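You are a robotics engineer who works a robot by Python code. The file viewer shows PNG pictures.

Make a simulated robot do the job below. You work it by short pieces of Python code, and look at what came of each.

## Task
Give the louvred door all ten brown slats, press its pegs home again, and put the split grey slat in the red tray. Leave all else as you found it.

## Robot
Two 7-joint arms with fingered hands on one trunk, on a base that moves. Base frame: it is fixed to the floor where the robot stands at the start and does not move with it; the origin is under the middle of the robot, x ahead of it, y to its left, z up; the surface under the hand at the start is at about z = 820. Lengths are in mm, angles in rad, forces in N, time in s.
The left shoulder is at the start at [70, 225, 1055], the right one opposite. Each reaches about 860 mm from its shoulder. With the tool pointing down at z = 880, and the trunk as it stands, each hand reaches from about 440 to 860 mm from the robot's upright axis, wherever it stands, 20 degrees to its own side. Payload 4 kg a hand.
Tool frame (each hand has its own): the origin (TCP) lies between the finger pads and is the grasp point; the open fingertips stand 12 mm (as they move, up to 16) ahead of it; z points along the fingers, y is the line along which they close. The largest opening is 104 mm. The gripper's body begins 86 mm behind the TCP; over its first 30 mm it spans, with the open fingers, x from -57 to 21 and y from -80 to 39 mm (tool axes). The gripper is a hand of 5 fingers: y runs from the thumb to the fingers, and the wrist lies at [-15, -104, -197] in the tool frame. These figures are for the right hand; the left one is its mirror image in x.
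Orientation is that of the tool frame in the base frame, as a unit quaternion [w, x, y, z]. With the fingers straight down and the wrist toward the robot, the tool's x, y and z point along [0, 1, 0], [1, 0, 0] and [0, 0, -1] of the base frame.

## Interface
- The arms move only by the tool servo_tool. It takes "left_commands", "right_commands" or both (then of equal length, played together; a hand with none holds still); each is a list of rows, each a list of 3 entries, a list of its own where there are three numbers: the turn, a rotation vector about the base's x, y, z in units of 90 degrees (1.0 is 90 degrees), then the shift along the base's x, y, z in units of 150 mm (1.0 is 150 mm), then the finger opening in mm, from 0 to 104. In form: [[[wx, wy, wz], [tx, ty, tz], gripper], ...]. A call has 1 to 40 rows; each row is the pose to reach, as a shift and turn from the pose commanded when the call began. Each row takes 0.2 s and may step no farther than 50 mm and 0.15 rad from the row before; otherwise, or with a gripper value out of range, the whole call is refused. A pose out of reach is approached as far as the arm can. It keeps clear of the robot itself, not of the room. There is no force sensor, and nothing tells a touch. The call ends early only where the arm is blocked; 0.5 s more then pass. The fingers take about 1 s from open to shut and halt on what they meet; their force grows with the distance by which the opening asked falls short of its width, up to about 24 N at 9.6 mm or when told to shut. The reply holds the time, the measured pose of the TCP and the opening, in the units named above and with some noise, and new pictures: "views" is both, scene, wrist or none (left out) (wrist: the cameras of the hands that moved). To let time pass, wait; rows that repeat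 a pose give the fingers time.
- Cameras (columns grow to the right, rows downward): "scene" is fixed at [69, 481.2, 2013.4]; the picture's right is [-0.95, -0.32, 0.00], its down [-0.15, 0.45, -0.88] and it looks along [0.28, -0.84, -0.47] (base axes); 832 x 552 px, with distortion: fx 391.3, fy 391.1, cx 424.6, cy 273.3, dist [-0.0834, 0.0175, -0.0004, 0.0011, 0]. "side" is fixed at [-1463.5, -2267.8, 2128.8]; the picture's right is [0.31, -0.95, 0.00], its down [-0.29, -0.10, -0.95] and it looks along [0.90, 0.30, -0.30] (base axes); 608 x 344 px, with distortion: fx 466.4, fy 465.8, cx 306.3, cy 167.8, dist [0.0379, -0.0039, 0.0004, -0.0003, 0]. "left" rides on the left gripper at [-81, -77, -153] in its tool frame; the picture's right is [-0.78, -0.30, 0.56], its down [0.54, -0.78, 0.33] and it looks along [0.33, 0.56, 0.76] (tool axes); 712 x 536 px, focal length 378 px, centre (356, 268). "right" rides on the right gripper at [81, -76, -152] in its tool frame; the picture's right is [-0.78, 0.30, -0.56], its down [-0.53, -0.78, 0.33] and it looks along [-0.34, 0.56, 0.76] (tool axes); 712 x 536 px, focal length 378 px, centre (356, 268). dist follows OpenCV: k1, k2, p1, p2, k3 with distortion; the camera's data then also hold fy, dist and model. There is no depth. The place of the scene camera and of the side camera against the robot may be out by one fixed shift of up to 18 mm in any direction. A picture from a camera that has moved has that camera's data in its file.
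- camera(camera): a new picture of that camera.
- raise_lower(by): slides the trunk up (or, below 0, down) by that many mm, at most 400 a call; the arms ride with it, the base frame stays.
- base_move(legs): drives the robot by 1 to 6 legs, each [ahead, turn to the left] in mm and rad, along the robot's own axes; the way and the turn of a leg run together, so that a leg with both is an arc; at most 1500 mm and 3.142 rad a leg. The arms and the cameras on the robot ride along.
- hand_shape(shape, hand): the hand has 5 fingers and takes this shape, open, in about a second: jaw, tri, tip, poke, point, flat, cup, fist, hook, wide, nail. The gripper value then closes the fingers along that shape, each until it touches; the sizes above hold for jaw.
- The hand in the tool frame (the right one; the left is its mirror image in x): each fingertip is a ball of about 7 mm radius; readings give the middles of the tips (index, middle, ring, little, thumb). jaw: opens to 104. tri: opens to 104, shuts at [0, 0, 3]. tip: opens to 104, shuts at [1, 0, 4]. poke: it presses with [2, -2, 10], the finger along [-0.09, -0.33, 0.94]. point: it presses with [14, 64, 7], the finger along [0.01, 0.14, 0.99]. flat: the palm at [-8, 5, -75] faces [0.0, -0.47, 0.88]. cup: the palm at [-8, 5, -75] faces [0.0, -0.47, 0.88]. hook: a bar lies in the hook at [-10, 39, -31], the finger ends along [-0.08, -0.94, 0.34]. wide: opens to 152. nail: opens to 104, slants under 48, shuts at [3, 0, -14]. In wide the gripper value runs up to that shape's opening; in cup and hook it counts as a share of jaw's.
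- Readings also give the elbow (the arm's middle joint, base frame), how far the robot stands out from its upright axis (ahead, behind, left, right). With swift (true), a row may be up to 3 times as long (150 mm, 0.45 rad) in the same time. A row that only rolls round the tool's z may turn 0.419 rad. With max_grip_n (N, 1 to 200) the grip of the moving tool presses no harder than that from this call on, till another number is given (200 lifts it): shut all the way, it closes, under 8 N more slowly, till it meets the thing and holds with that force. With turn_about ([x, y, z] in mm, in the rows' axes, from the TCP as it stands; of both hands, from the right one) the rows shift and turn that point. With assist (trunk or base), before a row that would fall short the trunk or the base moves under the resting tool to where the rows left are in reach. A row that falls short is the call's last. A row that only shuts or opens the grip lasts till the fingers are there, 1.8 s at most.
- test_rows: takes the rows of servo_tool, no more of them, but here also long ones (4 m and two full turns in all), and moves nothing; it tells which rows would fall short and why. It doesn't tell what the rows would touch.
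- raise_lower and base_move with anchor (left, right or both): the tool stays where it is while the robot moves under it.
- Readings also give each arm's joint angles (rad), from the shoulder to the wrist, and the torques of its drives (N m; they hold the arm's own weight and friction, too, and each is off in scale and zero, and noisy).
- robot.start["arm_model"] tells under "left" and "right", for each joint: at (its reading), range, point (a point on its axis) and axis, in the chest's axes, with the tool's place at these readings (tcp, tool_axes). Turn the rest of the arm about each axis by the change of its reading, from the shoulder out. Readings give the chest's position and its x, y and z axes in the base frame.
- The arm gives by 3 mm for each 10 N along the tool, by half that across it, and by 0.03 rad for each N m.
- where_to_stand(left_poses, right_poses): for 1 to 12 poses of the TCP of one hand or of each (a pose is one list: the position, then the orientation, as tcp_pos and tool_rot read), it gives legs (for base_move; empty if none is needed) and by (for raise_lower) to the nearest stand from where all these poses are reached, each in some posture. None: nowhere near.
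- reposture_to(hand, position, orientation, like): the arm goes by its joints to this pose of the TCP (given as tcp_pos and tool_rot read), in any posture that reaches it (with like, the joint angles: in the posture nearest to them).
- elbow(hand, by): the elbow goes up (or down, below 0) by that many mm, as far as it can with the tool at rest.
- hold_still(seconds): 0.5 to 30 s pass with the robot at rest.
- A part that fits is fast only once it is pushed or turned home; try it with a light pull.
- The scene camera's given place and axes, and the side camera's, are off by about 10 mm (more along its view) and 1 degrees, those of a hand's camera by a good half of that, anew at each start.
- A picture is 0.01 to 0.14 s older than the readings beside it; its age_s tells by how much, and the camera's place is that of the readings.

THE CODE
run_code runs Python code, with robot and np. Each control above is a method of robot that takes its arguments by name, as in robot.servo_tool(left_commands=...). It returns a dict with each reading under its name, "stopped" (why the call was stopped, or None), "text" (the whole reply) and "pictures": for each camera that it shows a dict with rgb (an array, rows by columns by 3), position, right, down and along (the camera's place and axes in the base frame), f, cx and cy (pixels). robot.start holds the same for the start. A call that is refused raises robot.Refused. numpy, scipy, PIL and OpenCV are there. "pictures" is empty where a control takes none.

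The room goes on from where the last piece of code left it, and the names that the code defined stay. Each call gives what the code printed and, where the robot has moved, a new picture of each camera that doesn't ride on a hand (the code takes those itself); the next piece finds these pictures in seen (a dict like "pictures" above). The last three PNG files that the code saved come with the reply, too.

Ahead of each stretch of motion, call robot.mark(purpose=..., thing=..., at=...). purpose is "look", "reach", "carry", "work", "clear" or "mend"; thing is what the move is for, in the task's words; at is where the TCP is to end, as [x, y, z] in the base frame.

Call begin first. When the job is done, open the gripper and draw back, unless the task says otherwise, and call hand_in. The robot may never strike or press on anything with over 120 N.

Request:
begin()

```text
The code runs in /workdir/runs/start0.
time: 0.0
left_tcp_pos: [610.7, -20.4, 1050.3]
left_tool_rot: [0.0, 0.706, 0.708, 0.0]
left_finger_gap: 103.6
left_shape: jaw
left_fingertips: [[-6.0, 58.3, 2.9], [10.4, 58.3, 4.3], [27.9, 59.8, -0.3], [42.1, 57.4, -18.9], [-0.2, -58.7, 2.5]]
left_joint angles: [1.433, -0.091, -0.653, 1.326, 0.429, -1.998, 0.733]
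left_joint torques: [14.57, -1.13, 4.1, 2.07, -0.72, 0.3, -0.03]
left_elbow: [397.9, 184.5, 1027.4]
right_tcp_pos: [387.5, -348.7, 1028.7]
right_tool_rot: [0.0, 0.707, 0.708, 0.0]
right_finger_gap: 103.5
right_shape: jaw
right_fingertips: [[5.9, 59.1, 3.4], [-11.1, 58.6, 3.8], [-28.4, 59.1, -0.2], [-43.4, 57.1, -19.5], [-0.3, -57.9, 2.1]]
right_joint angles: [0.463, 2.222, -0.141, 2.267, 1.918, -0.922, 0.593]
right_joint torques: [3.02, 8.65, 5.49, -4.54, -0.14, 0.68, 0.17]
right_elbow: [0.7, -489.3, 1239.9]
trunk travel left (down, up): [-550.0, 390.0]
robot x, y, heading: [1.4, 0.1, 0.002]
stands out: [687.0, 270.0, 308.0, 570.0]
chest position: [0.0, -0.0, 1055.2]
chest axes: [[1.0, 0.0, -0.0002], [0.0, 1.0, 0.0002], [0.0002, -0.0002, 1.0]]
at 0 s; pictures: scene, side
```

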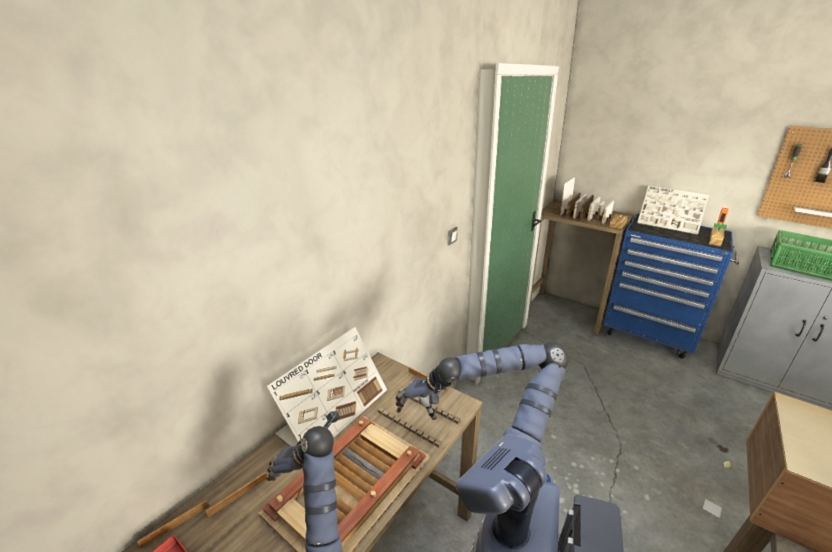

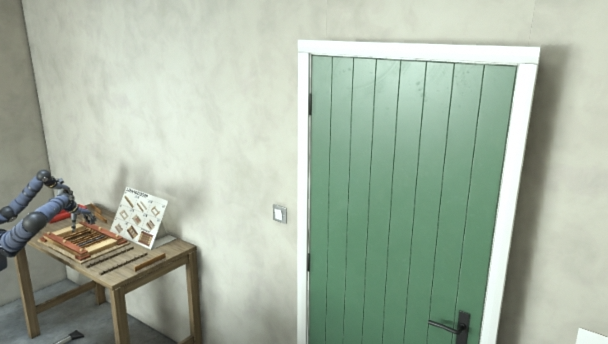

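```python
from PIL import Image
import cv2, json, os
print(os.getcwd())
print({k:(v if k not in('pictures',) else list(v.keys())) for k,v in robot.start.items()})
P={}
for c in ['scene','side','left','right']:
    r=robot.camera(camera=c)
    P[c]=r['pictures'][c]
    print(c,{k:v for k,v in P[c].items() if k!='rgb'})
Image.fromarray(P['left']['rgb']).save('l.png')
Image.fromarray(P['right']['rgb']).save('r.png')
Image.fromarray(P['scene']['rgb']).crop((120,310,500,552)).resize((1520,968),Image.LANCZOS).save('s.png')
```

```text
/workdir/runs/start0
{'stopped': None, 'text': 'time: 0.0\nleft_tcp_pos: [610.7, -20.4, 1050.3]\nleft_tool_rot: [0.0, 0.706, 0.708, 0.0]\nleft_finger_gap: 103.6\nleft_shape: jaw\nleft_fingertips: [[-6.0, 58.3, 2.9], [10.4, 58.3, 4.3], [27.9, 59.8, -0.3], [42.1, 57.4, -18.9], [-0.2, -58.7, 2.5]]\nleft_joint angles: [1.433, -0.091, -0.653, 1.326, 0.429, -1.998, 0.733]\nleft_joint torques: [14.57, -1.13, 4.1, 2.07, -0.72, 0.3, -0.03]\nleft_elbow: [397.9, 184.5, 1027.4]\nright_tcp_pos: [387.5, -348.7, 1028.7]\nright_tool_rot: [0.0, 0.707, 0.708, 0.0]\nright_finger_gap: 103.5\nright_shape: jaw\nright_fingertips: [[5.9, 59.1, 3.4], [-11.1, 58.6, 3.8], [-28.4, 59.1, -0.2], [-43.4, 57.1, -19.5], [-0.3, -57.9, 2.1]]\nright_joint angles: [0.463, 2.222, -0.141, 2.267, 1.918, -0.922, 0.593]\nright_joint torques: [3.02, 8.65, 5.49, -4.54, -0.14, 0.68, 0.17]\nright_elbow: [0.7, -489.3, 1239.9]\ntrunk travel left (down, up): [-550.0, 390.0]\nrobot x, y, heading: [1.4, 0.1, 0.002]\nstands out: [687.0, 270.0, 308.0, 570.0]\nchest position: [0.0, -0.0, 1055.2]\nchest axes: [[1.0, 0.0, -0.0002], [0.0, 1.0, 0.0002], [0.0002, -0.0002, 1.0]]', 'time': 0.0, 'left_tcp_pos': [610.7, -20.4, 1050.3], 'left_tool_rot': [0.0, 0.706, 0.708, 0.0], 'left_finger_gap': 103.6, 'left_shape':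 'jaw', 'left_fingertips': [[-6.0, 58.3, 2.9], [10.4, 58.3, 4.3], [27.9, 59.8, -0.3], [42.1, 57.4, -18.9], [-0.2, -58.7, 2.5]], 'left_joint angles': [1.433, -0.091, -0.653, 1.326, 0.429, -1.998, 0.733], 'left_joint torques': [14.57, -1.13, 4.1, 2.07, -0.72, 0.3, -0.03], 'left_elbow': [397.9, 184.5, 1027.4], 'right_tcp_pos': [387.5, -348.7, 1028.7], 'right_tool_rot': [0.0, 0.707, 0.708, 0.0], 'right_finger_gap': 103.5, 'right_shape': 'jaw', 'right_fingertips': [[5.9, 59.1, 3.4], [-11.1, 58.6, 3.8], [-28.4, 59.1, -0.2], [-43.4, 57.1, -19.5], [-0.3, -57.9, 2.1]], 'right_joint angles': [0.463, 2.222, -0.141, 2.267, 1.918, -0.922, 0.593], 'right_joint torques': [3.02, 8.65, 5.49, -4.54, -0.14, 0.68, 0.17], 'right_elbow': [0.7, -489.3, 1239.9], 'trunk travel left (down, up)': [-550.0, 390.0], 'robot x, y, heading': [1.4, 0.1, 0.002], 'stands out': [687.0, 270.0, 308.0, 570.0], 'chest position': [0.0, -0.0, 1055.2], 'chest axes': [[1.0, 0.0, -0.0002], [0.0, 1.0, 0.0002], [0.0002, -0.0002, 1.0]], 'pictures': ['scene', 'right', 'left', 'side'], 'arm_model': {'left': {'at': [1.43292, -0.09076, -0.65275, 1.32628, 0.42953, -1.99788, 0.73304], 'range': [[-1.15192, 2.96706], [-0.40143, 2.56563], [-2.56563, 2.56563], [0.03491, 2.51327], [-2.86234, 2.86234], [-2.00713, 2.00713], [-3.00197, 3.00197]], 'point': [[69.8, 155.2, 0.0], [69.8, 225.2, 0.0], [167.5, 216.2, -13.5], [396.5, 183.1, -29.2], [444.3, 123.9, 37.5], [505.7, -4.4, 193.1], [538.8, -4.4, 149.1]], 'axis': [[0.0, -1.0, 0.0002], [0.1372, 0.0002, 0.9905], [-0.9865, 0.0907, 0.1367], [-0.1547, -0.7912, -0.5916], [-0.2916, 0.6087, -0.7378], [-0.5338, -0.7436, -0.4025], [-0.6016, -0.0005, 0.7988]], 'slides': [False, False, False, False, False, False, False], 'tcp': [610.1, -19.3, -4.2], 'tool_axes': [[-0.0009, 1.0, 0.0], [1.0, 0.0009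, -0.0003], [-0.0003, 0.0, -1.0]]}, 'right': {'at': [0.46286, 2.22146, -0.1412, 2.26788, 1.91864, -0.92066, 0.59254], 'range': [[-1.15192, 2.96706], [-0.40143, 2.56563], [-2.56563, 2.56563], [0.03491, 2.51327], [-2.86234, 2.86234], [-2.00713, 2.00713], [-3.00197, 3.00197]], 'point': [[69.8, -154.8, 0.1], [69.8, -224.8, 0.1], [43.1, -303.6, 53.8], [-0.7, -489.1, 185.8], [95.5, -458.2, 190.0], [283.4, -364.3, 172.0], [316.5, -364.2, 128.0]], 'axis': [[0.0, -1.0, 0.0002], [-0.8947, -0.0001, -0.4467], [-0.2706, -0.7956, 0.5421], [-0.226, 0.5999, 0.7675], [0.8912, 0.4455, -0.0858], [0.4468, -0.8293, 0.3356], [0.6018, 0.001, -0.7987]], 'slides': [False, False, False, False, False, False, False], 'tcp': [387.8, -349.0, -25.3], 'tool_axes': [[-0.001, 1.0, 0.0005], [1.0, 0.001, 0.0], [0.0, 0.0005, -1.0]]}}}
scene {'position': array([  69. ,  481.2, 2013.4]), 'right': array([-0.9486, -0.3164,  0.    ]), 'down': array([-0.1492,  0.4473, -0.8818]), 'along': array([ 0.279 , -0.8365, -0.4716]), 'f': 391.3, 'cx': 424.6, 'cy': 273.3, 'fy': 391.1, 'dist': array([-0.0834,  0.0175, -0.0004,  0.0011,  0.    ]), 'model': 'radial', 'age_s': 0.108}
side {'position': array([-1463.5, -2267.8,  2128.8]), 'right': array([ 0.3148, -0.9491,  0.    ]), 'down': array([-0.2883, -0.0956, -0.9528]), 'along': array([ 0.9043,  0.3   , -0.3037]), 'f': 466.4, 'cx': 306.3, 'cy': 167.8, 'fy': 465.8, 'dist': array([ 0.0379, -0.0039,  0.0004, -0.0003,  0.    ]), 'model': 'radial', 'age_s': 0.131}
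left {'position': array([ 533.7, -101. , 1203.4]), 'right': array([-0.2959, -0.7759, -0.5572]), 'down': array([-0.7774,  0.5345, -0.3316]), 'along': array([ 0.5552,  0.335 , -0.7613]), 'f': 377.7, 'cx': 356.0, 'cy': 268.0, 'age_s': 0.041}
right {'position': array([ 311.9, -269.2, 1182.5]), 'right': array([ 0.296 , -0.7769,  0.5557]), 'down': array([-0.777 , -0.5342, -0.3329]), 'along': array([ 0.5555, -0.3333, -0.7618]), 'f': 377.7, 'cx': 356.0, 'cy': 268.0, 'age_s': 0.04}
at 0 s; pictures: l.png, r.png, s.png
```

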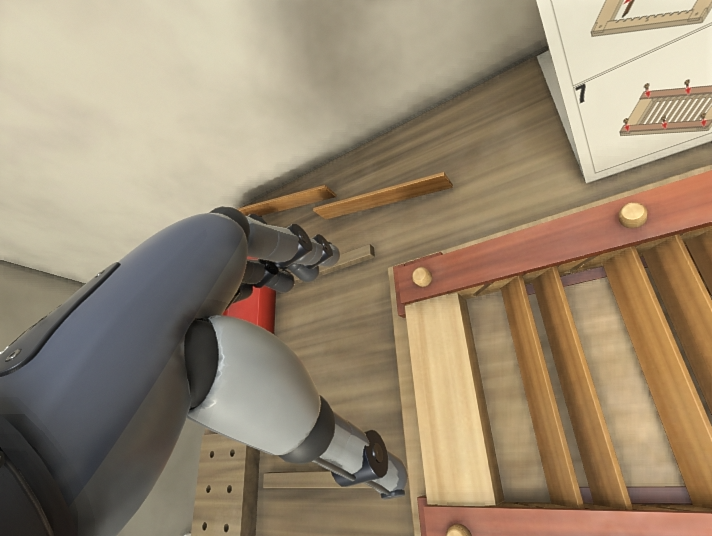

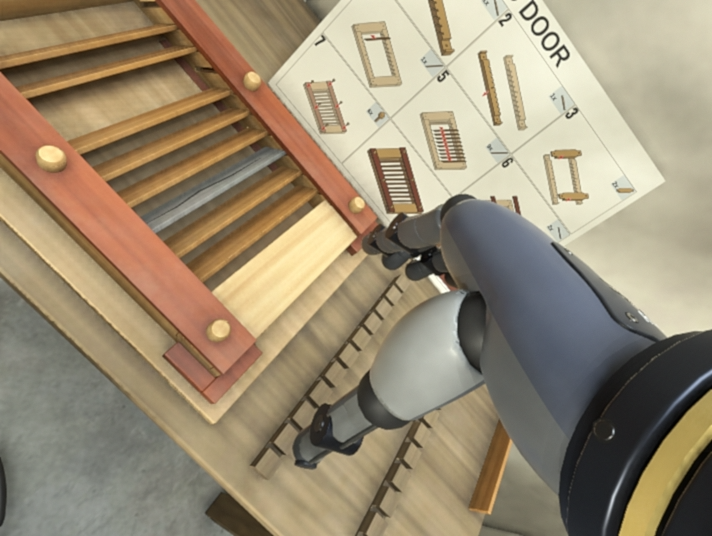

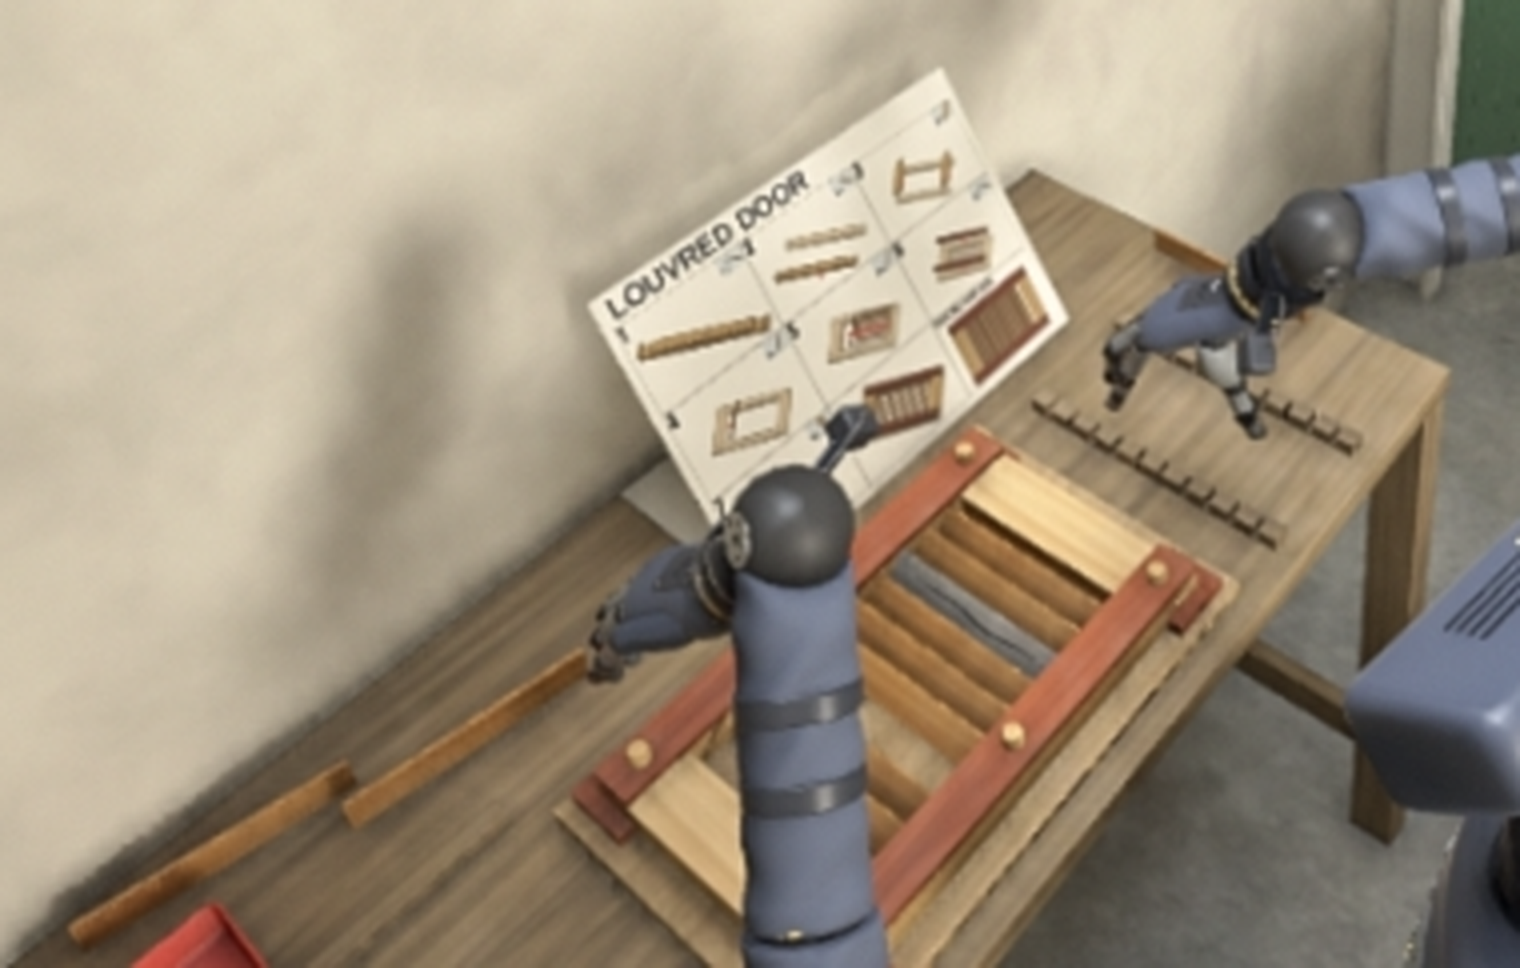

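```python
def up(p,box,s,name):
    im=Image.fromarray(p['rgb'] if isinstance(p,dict) else p).crop(box)
    im=im.resize((int(im.width*s),int(im.height*s)),Image.BICUBIC); im.save(name); return im
up(P['left'],(180,130,712,536),2.8,'l.png')
up(P['right'],(0,0,420,440),3,'r.png')
up(P['side'],(0,160,220,344),6,'s.png')
```

```text
at 0 s; pictures: l.png, r.png, s.png
```

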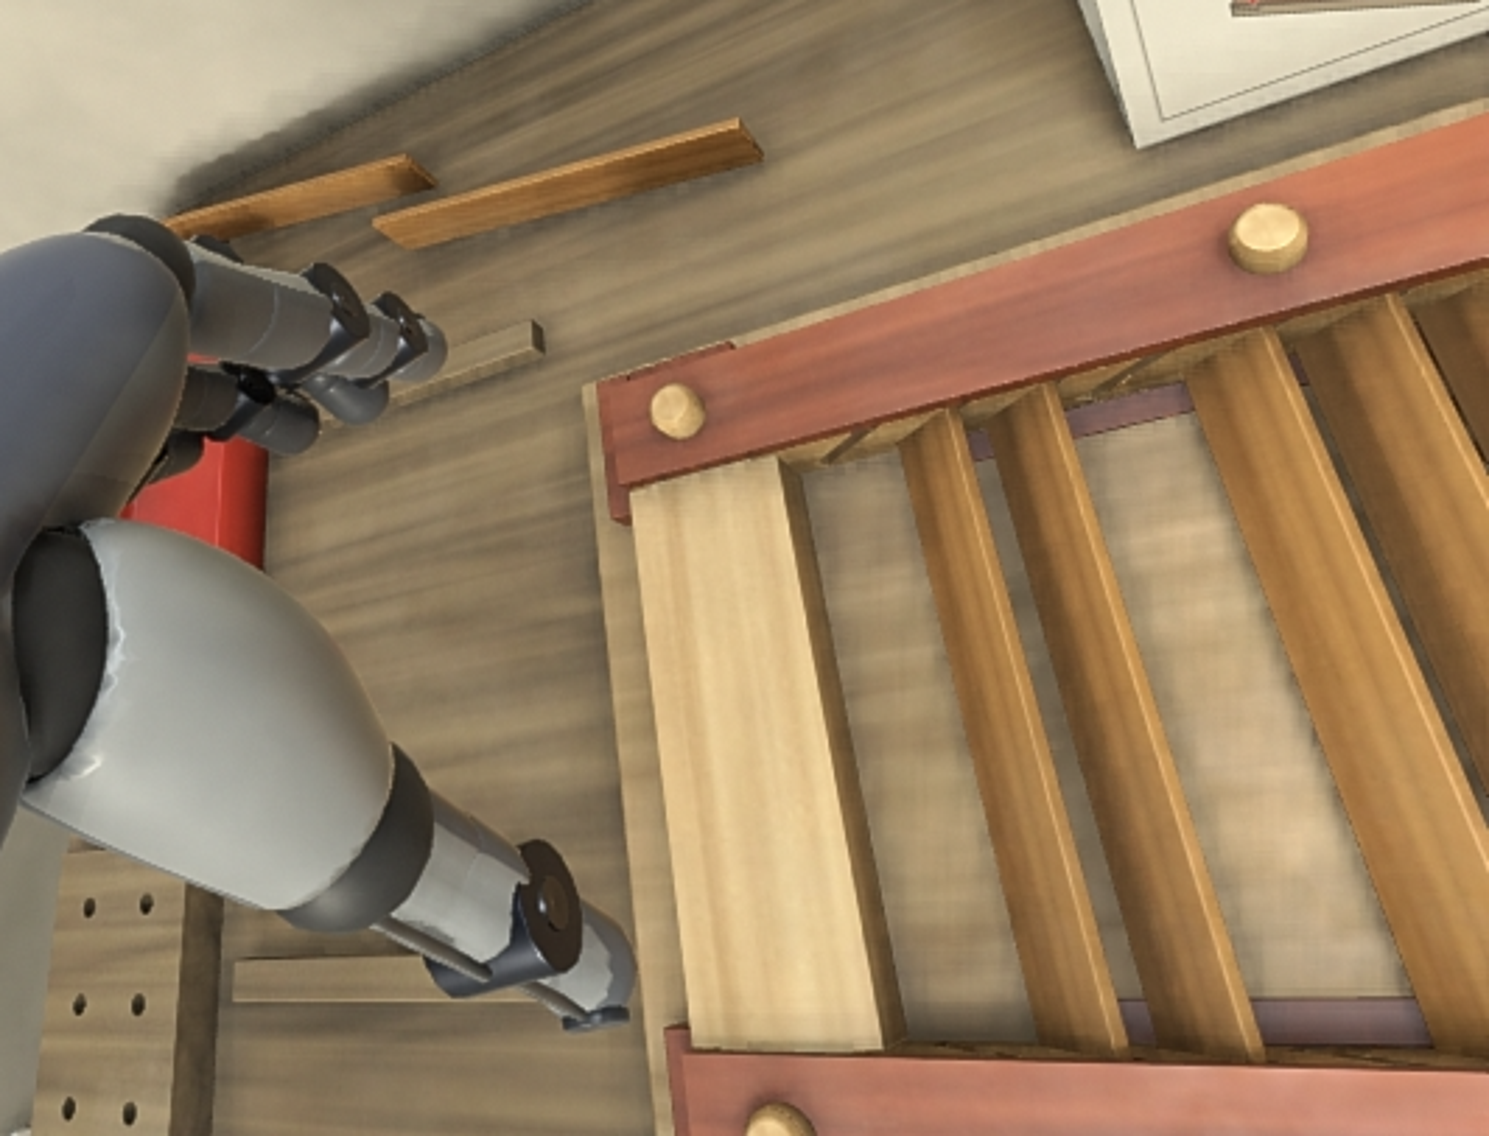

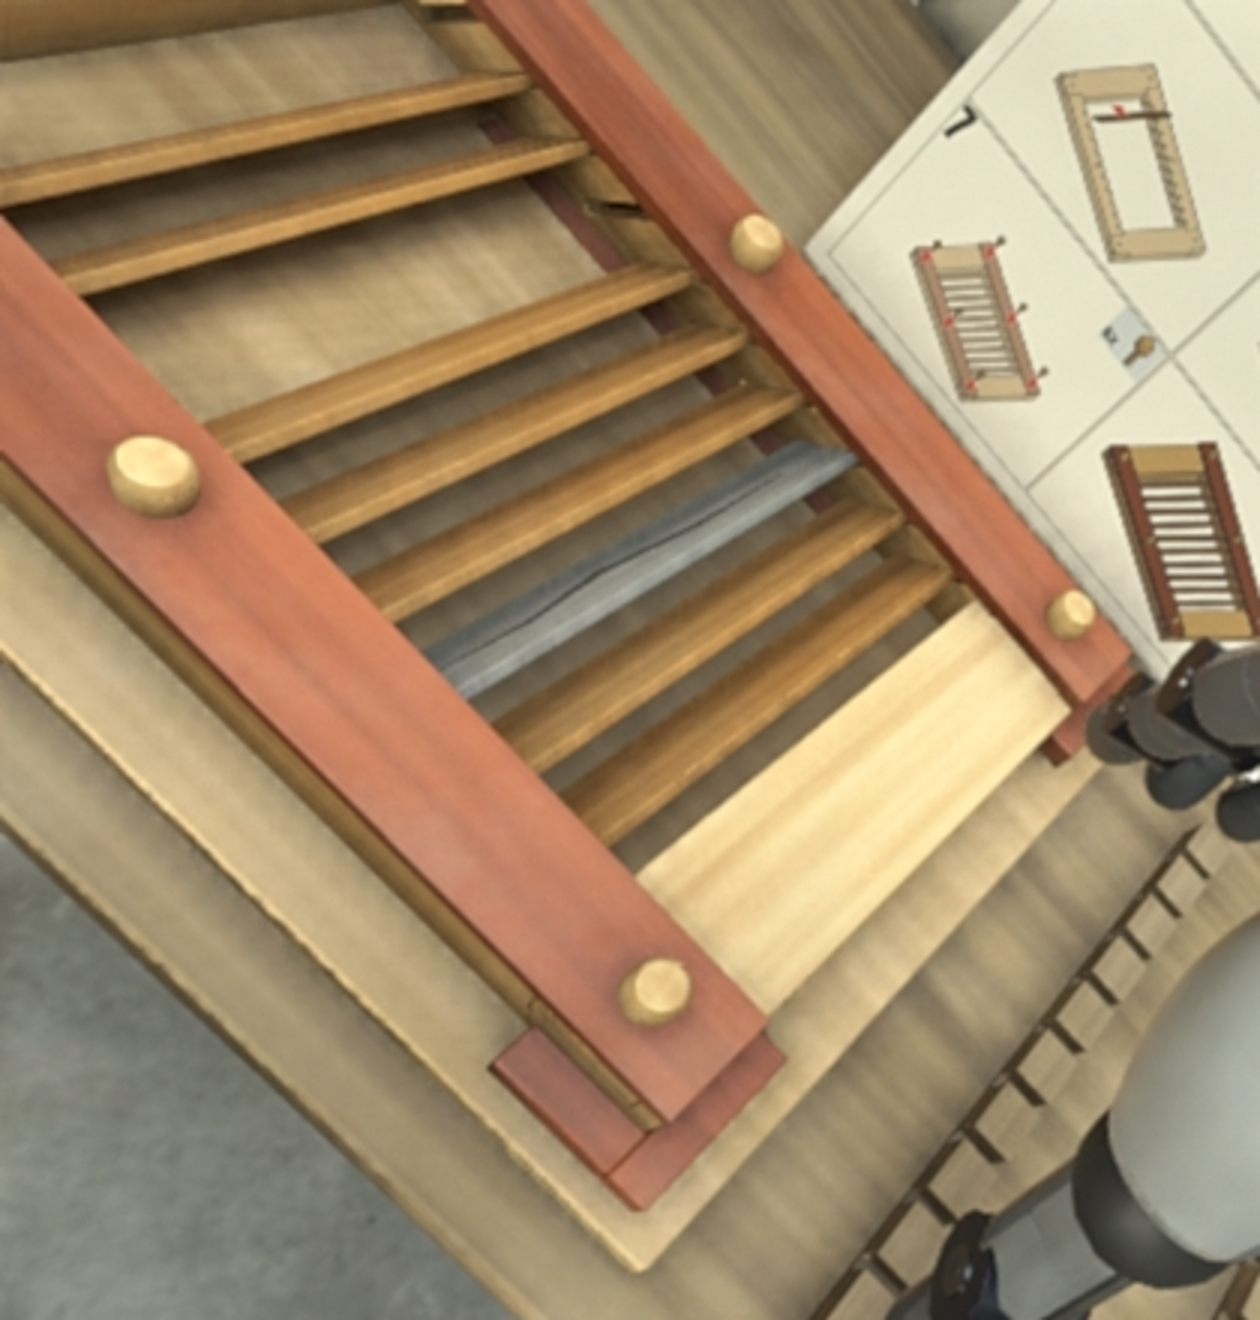

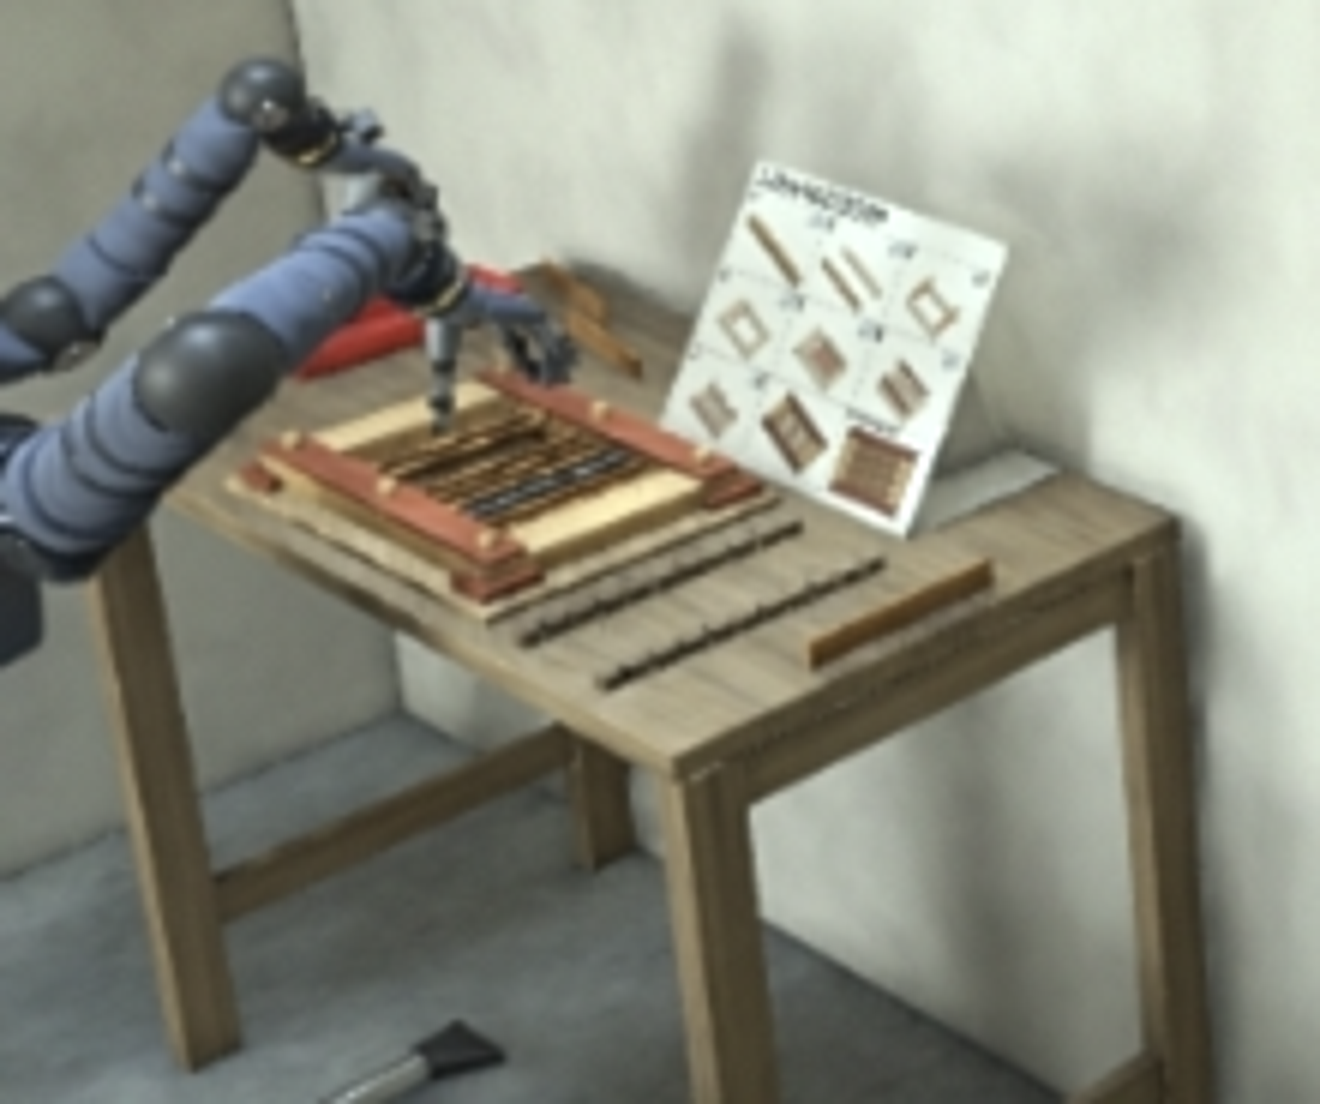

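```python
from scipy.spatial.transform import Rotation as Rot
from scipy.optimize import least_squares
np.set_printoptions(precision=2,suppress=True,linewidth=160)
def camR(p): return np.array([p['right'],p['down'],p['along']],float)
def proj(p,X):
    X=np.asarray(X,float); sh=X.shape
    Y=(X.reshape(-1,3)-p['position'])@camR(p).T
    x=Y[:,0]/Y[:,2]; y=Y[:,1]/Y[:,2]
    if 'dist' in p:
        k1,k2,p1,p2,k3=p['dist']; r2=x*x+y*y
        k=1+k1*r2+k2*r2**2+k3*r2**3
        x,y=x*k+2*p1*x*y+p2*(r2+2*x*x), y*k+p1*(r2+2*y*y)+2*p2*x*y
    uv=np.stack([p['f']*x+p['cx'],p.get('fy',p['f'])*y+p['cy']],1)
    uv[Y[:,2]<=1]=-1e4
    return uv.reshape(sh[:-1]+(2,))
def ray(p,uv):
    u,v=uv
    if 'dist' in p:
        K=np.array([[p['f'],0,p['cx']],[0,p.get('fy',p['f']),p['cy']],[0,0,1]])
        x,y=cv2.undistortPoints(np.array([[[u,v]]],float),K,np.array(p['dist']))[0,0]
    else: x=(u-p['cx'])/p['f']; y=(v-p['cy'])/p['f']
    d=camR(p).T@np.array([x,y,1.]); return d/np.linalg.norm(d)
def onz(p,uv,z):
    d=ray(p,uv); return p['position']+d*(z-p['position'][2])/d[2]
def tri(obs):
    A=np.zeros((3,3));b=np.zeros(3)
    for p,uv in obs:
        d=ray(p,uv);M=np.eye(3)-np.outer(d,d);A+=M;b+=M@p['position']
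    X=np.linalg.solve(A,b)
    return X,[np.round(proj(p,X)-np.array(uv),1) for p,uv in obs]
from PIL import ImageDraw
def ortho(p,z,xr,yr,s=2,name=None,grid=50):
    # picture: up = +x, right = -y
    xs=np.arange(xr[1],xr[0],-1/s); ys=np.arange(yr[1],yr[0],-1/s)
    X,Y=np.meshgrid(xs,ys,indexing='ij')
    uv=proj(p,np.stack([X,Y,np.full_like(X,z)],-1)).astype(np.float32)
    im=cv2.remap(p['rgb'],uv[...,0]-0.5,uv[...,1]-0.5,cv2.INTER_CUBIC)
    im=Image.fromarray(im); d=ImageDraw.Draw(im,'RGBA')
    if grid:
        for x in range(int(np.ceil(xr[0]/grid))*grid,int(xr[1]),grid):
            r=(xr[1]-x)*s; d.line([(0,r),(im.width,r)],fill=(0,255,255,70)); d.text((2,r),str(x),fill=(0,255,255,255))
        for y in range(int(np.ceil(yr[0]/grid))*grid,int(yr[1]),grid):
            c=(yr[1]-y)*s; d.line([(c,0),(c,im.height)],fill=(0,255,255,70)); d.text((c+2,2),str(y),fill=(0,255,255,255))
    if name: im.save(name)
    return im
P0=dict(P)
# pegs
L,R,S=P['left'],P['right'],P['scene']
print('far mid',tri([(L,(180+1268/2.8,130+226/2.8)),(R,(762/3,236/3))]))
print('far mid',tri([(L,(180+1268/2.8,130+226/2.8)),(R,(762/3,236/3)),(P['side'],(601/6,160+407/6))]))
print('near mid',tri([(S,(120+1014/4,310+733/4)),(R,(154/3,463/3))]))
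print('near r',tri([(S,(120+1157/4,310+568/4)),(R,(661/3,986/3))]))
print('far r',tri([(S,(120+964/4,310+449/4)),(R,(1076/3,609/3))]))
print('far l',tri([(S,(120+640/4,310+750/4)),(L,(180+674/2.8,130+403/2.8))]))
ortho(L,820,(250,950),(-350,700),1.4,'l.png');ortho(R,820,(250,950),(-700,350),1.4,'r.png');ortho(S,820,(250,950),(-700,600),1.2,'s.png')
```

```text
far mid (array([ 676.89, -202.69,  862.66]), [array([ 3.6, -8. ]), array([-6.1,  0. ])])
far mid (array([ 672.42, -202.18,  874.89]), [array([  7.2, -11. ]), array([-4.5, -6.3]), array([-0.5,  1.1])])
near mid (array([ 452.18, -143.27,  874.86]), [array([-2.9, -2.4]), array([-12.9,  10.5])])
near r (array([ 396.26, -309.09,  885.45]), [array([-2.6, -1.5]), array([-8.2, 11.4])])
far r (array([ 594.66, -368.21,  890.86]), [array([-0.2, -1.3]), array([-4. ,  1.1])])
far l (array([703.76, -25.15, 889.38]), [array([-2.2, -1.6]), array([4.5, 7.2])])
at 0 s; pictures: l.png, r.png, s.png
```

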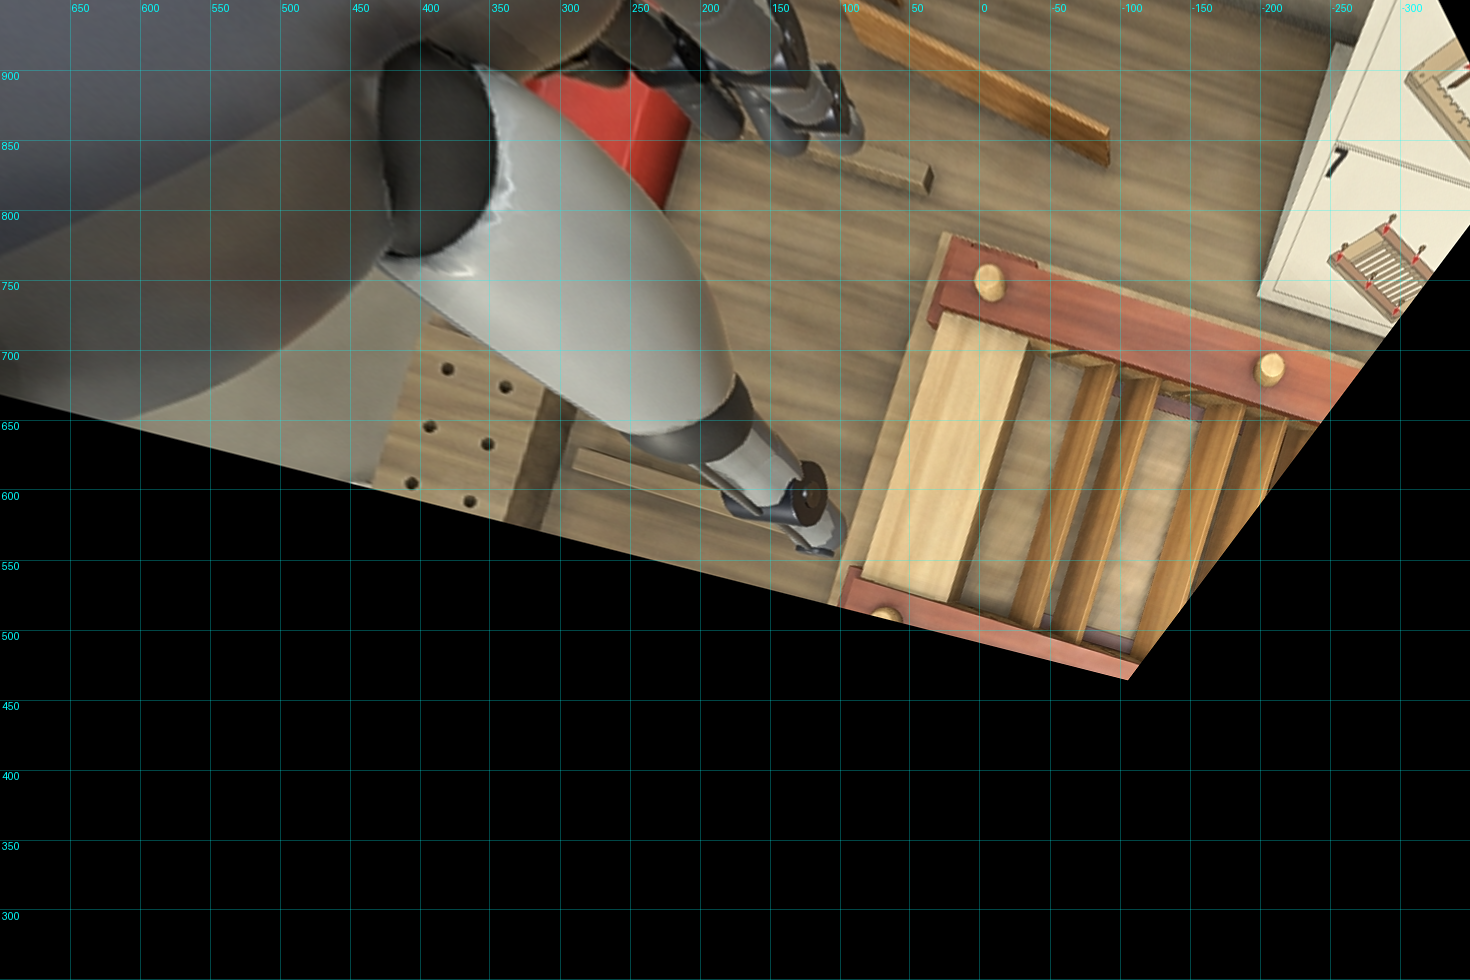

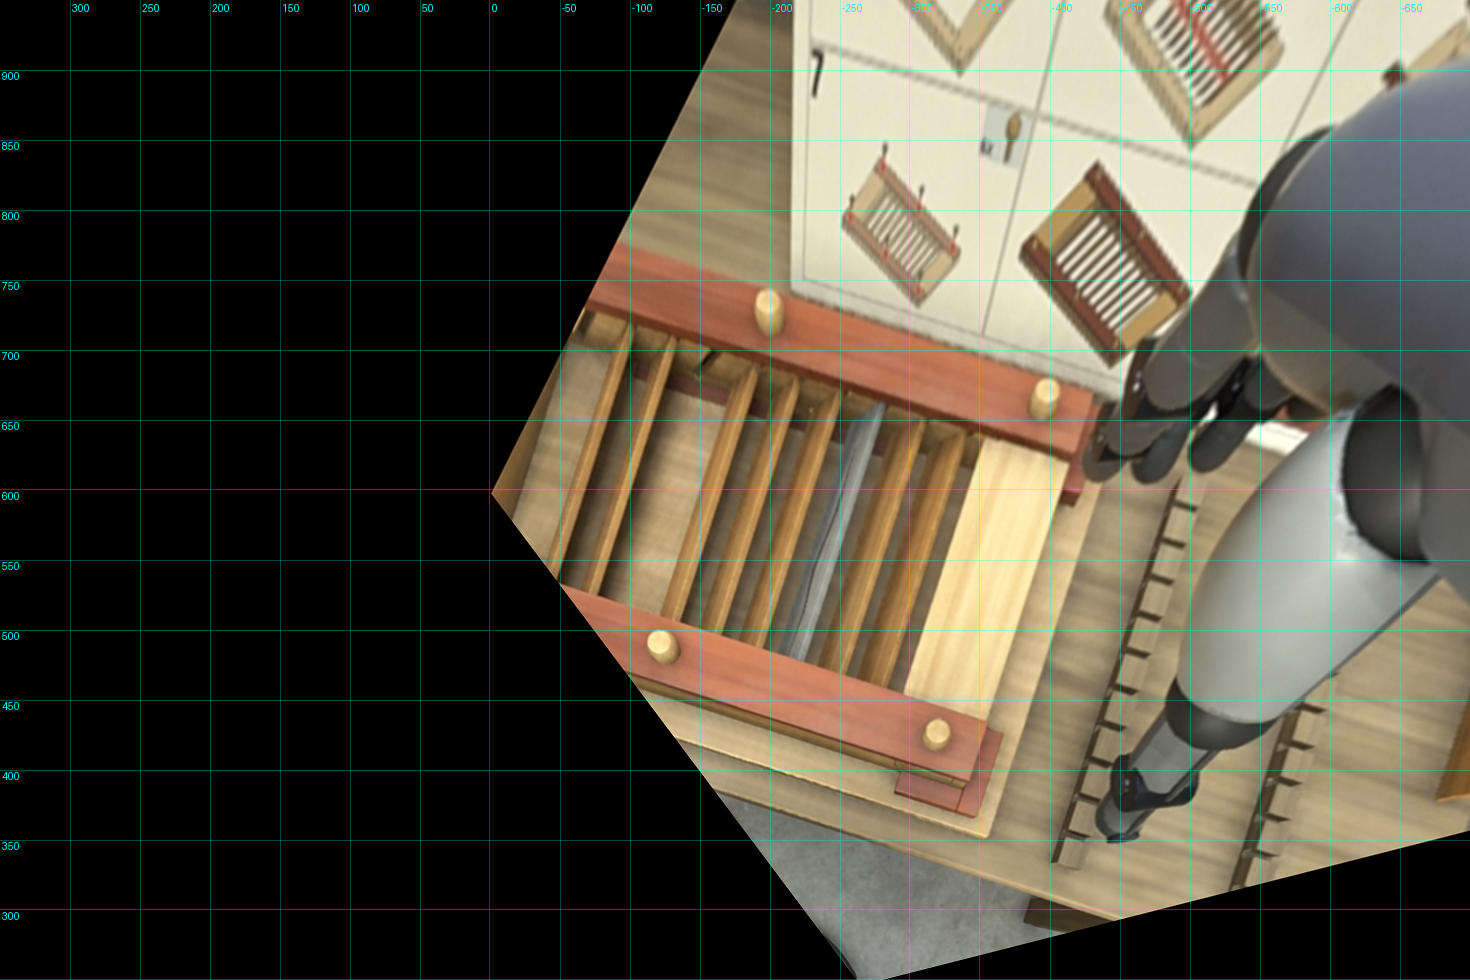

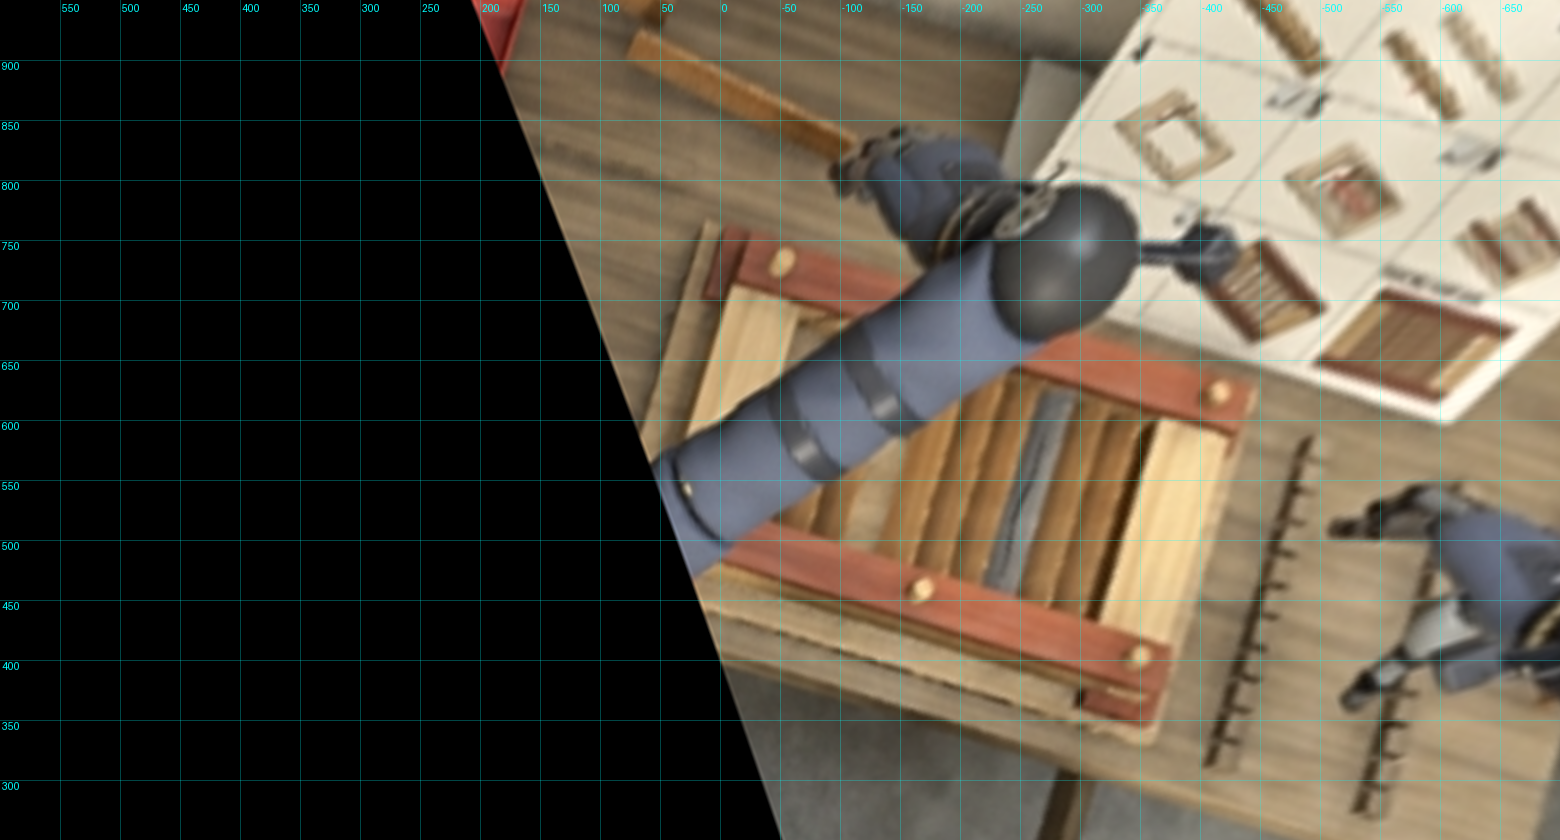

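```python
ortho(S,820,(100,1200),(-900,600),1.0,'s.png',100)
ortho(P['side'],820,(100,1300),(-900,600),1.0,'r.png',100)
ortho(L,820,(400,1200),(-400,600),1.4,'l.png',100)
```

```text
at 0 s; pictures: s.png, r.png, l.png
```

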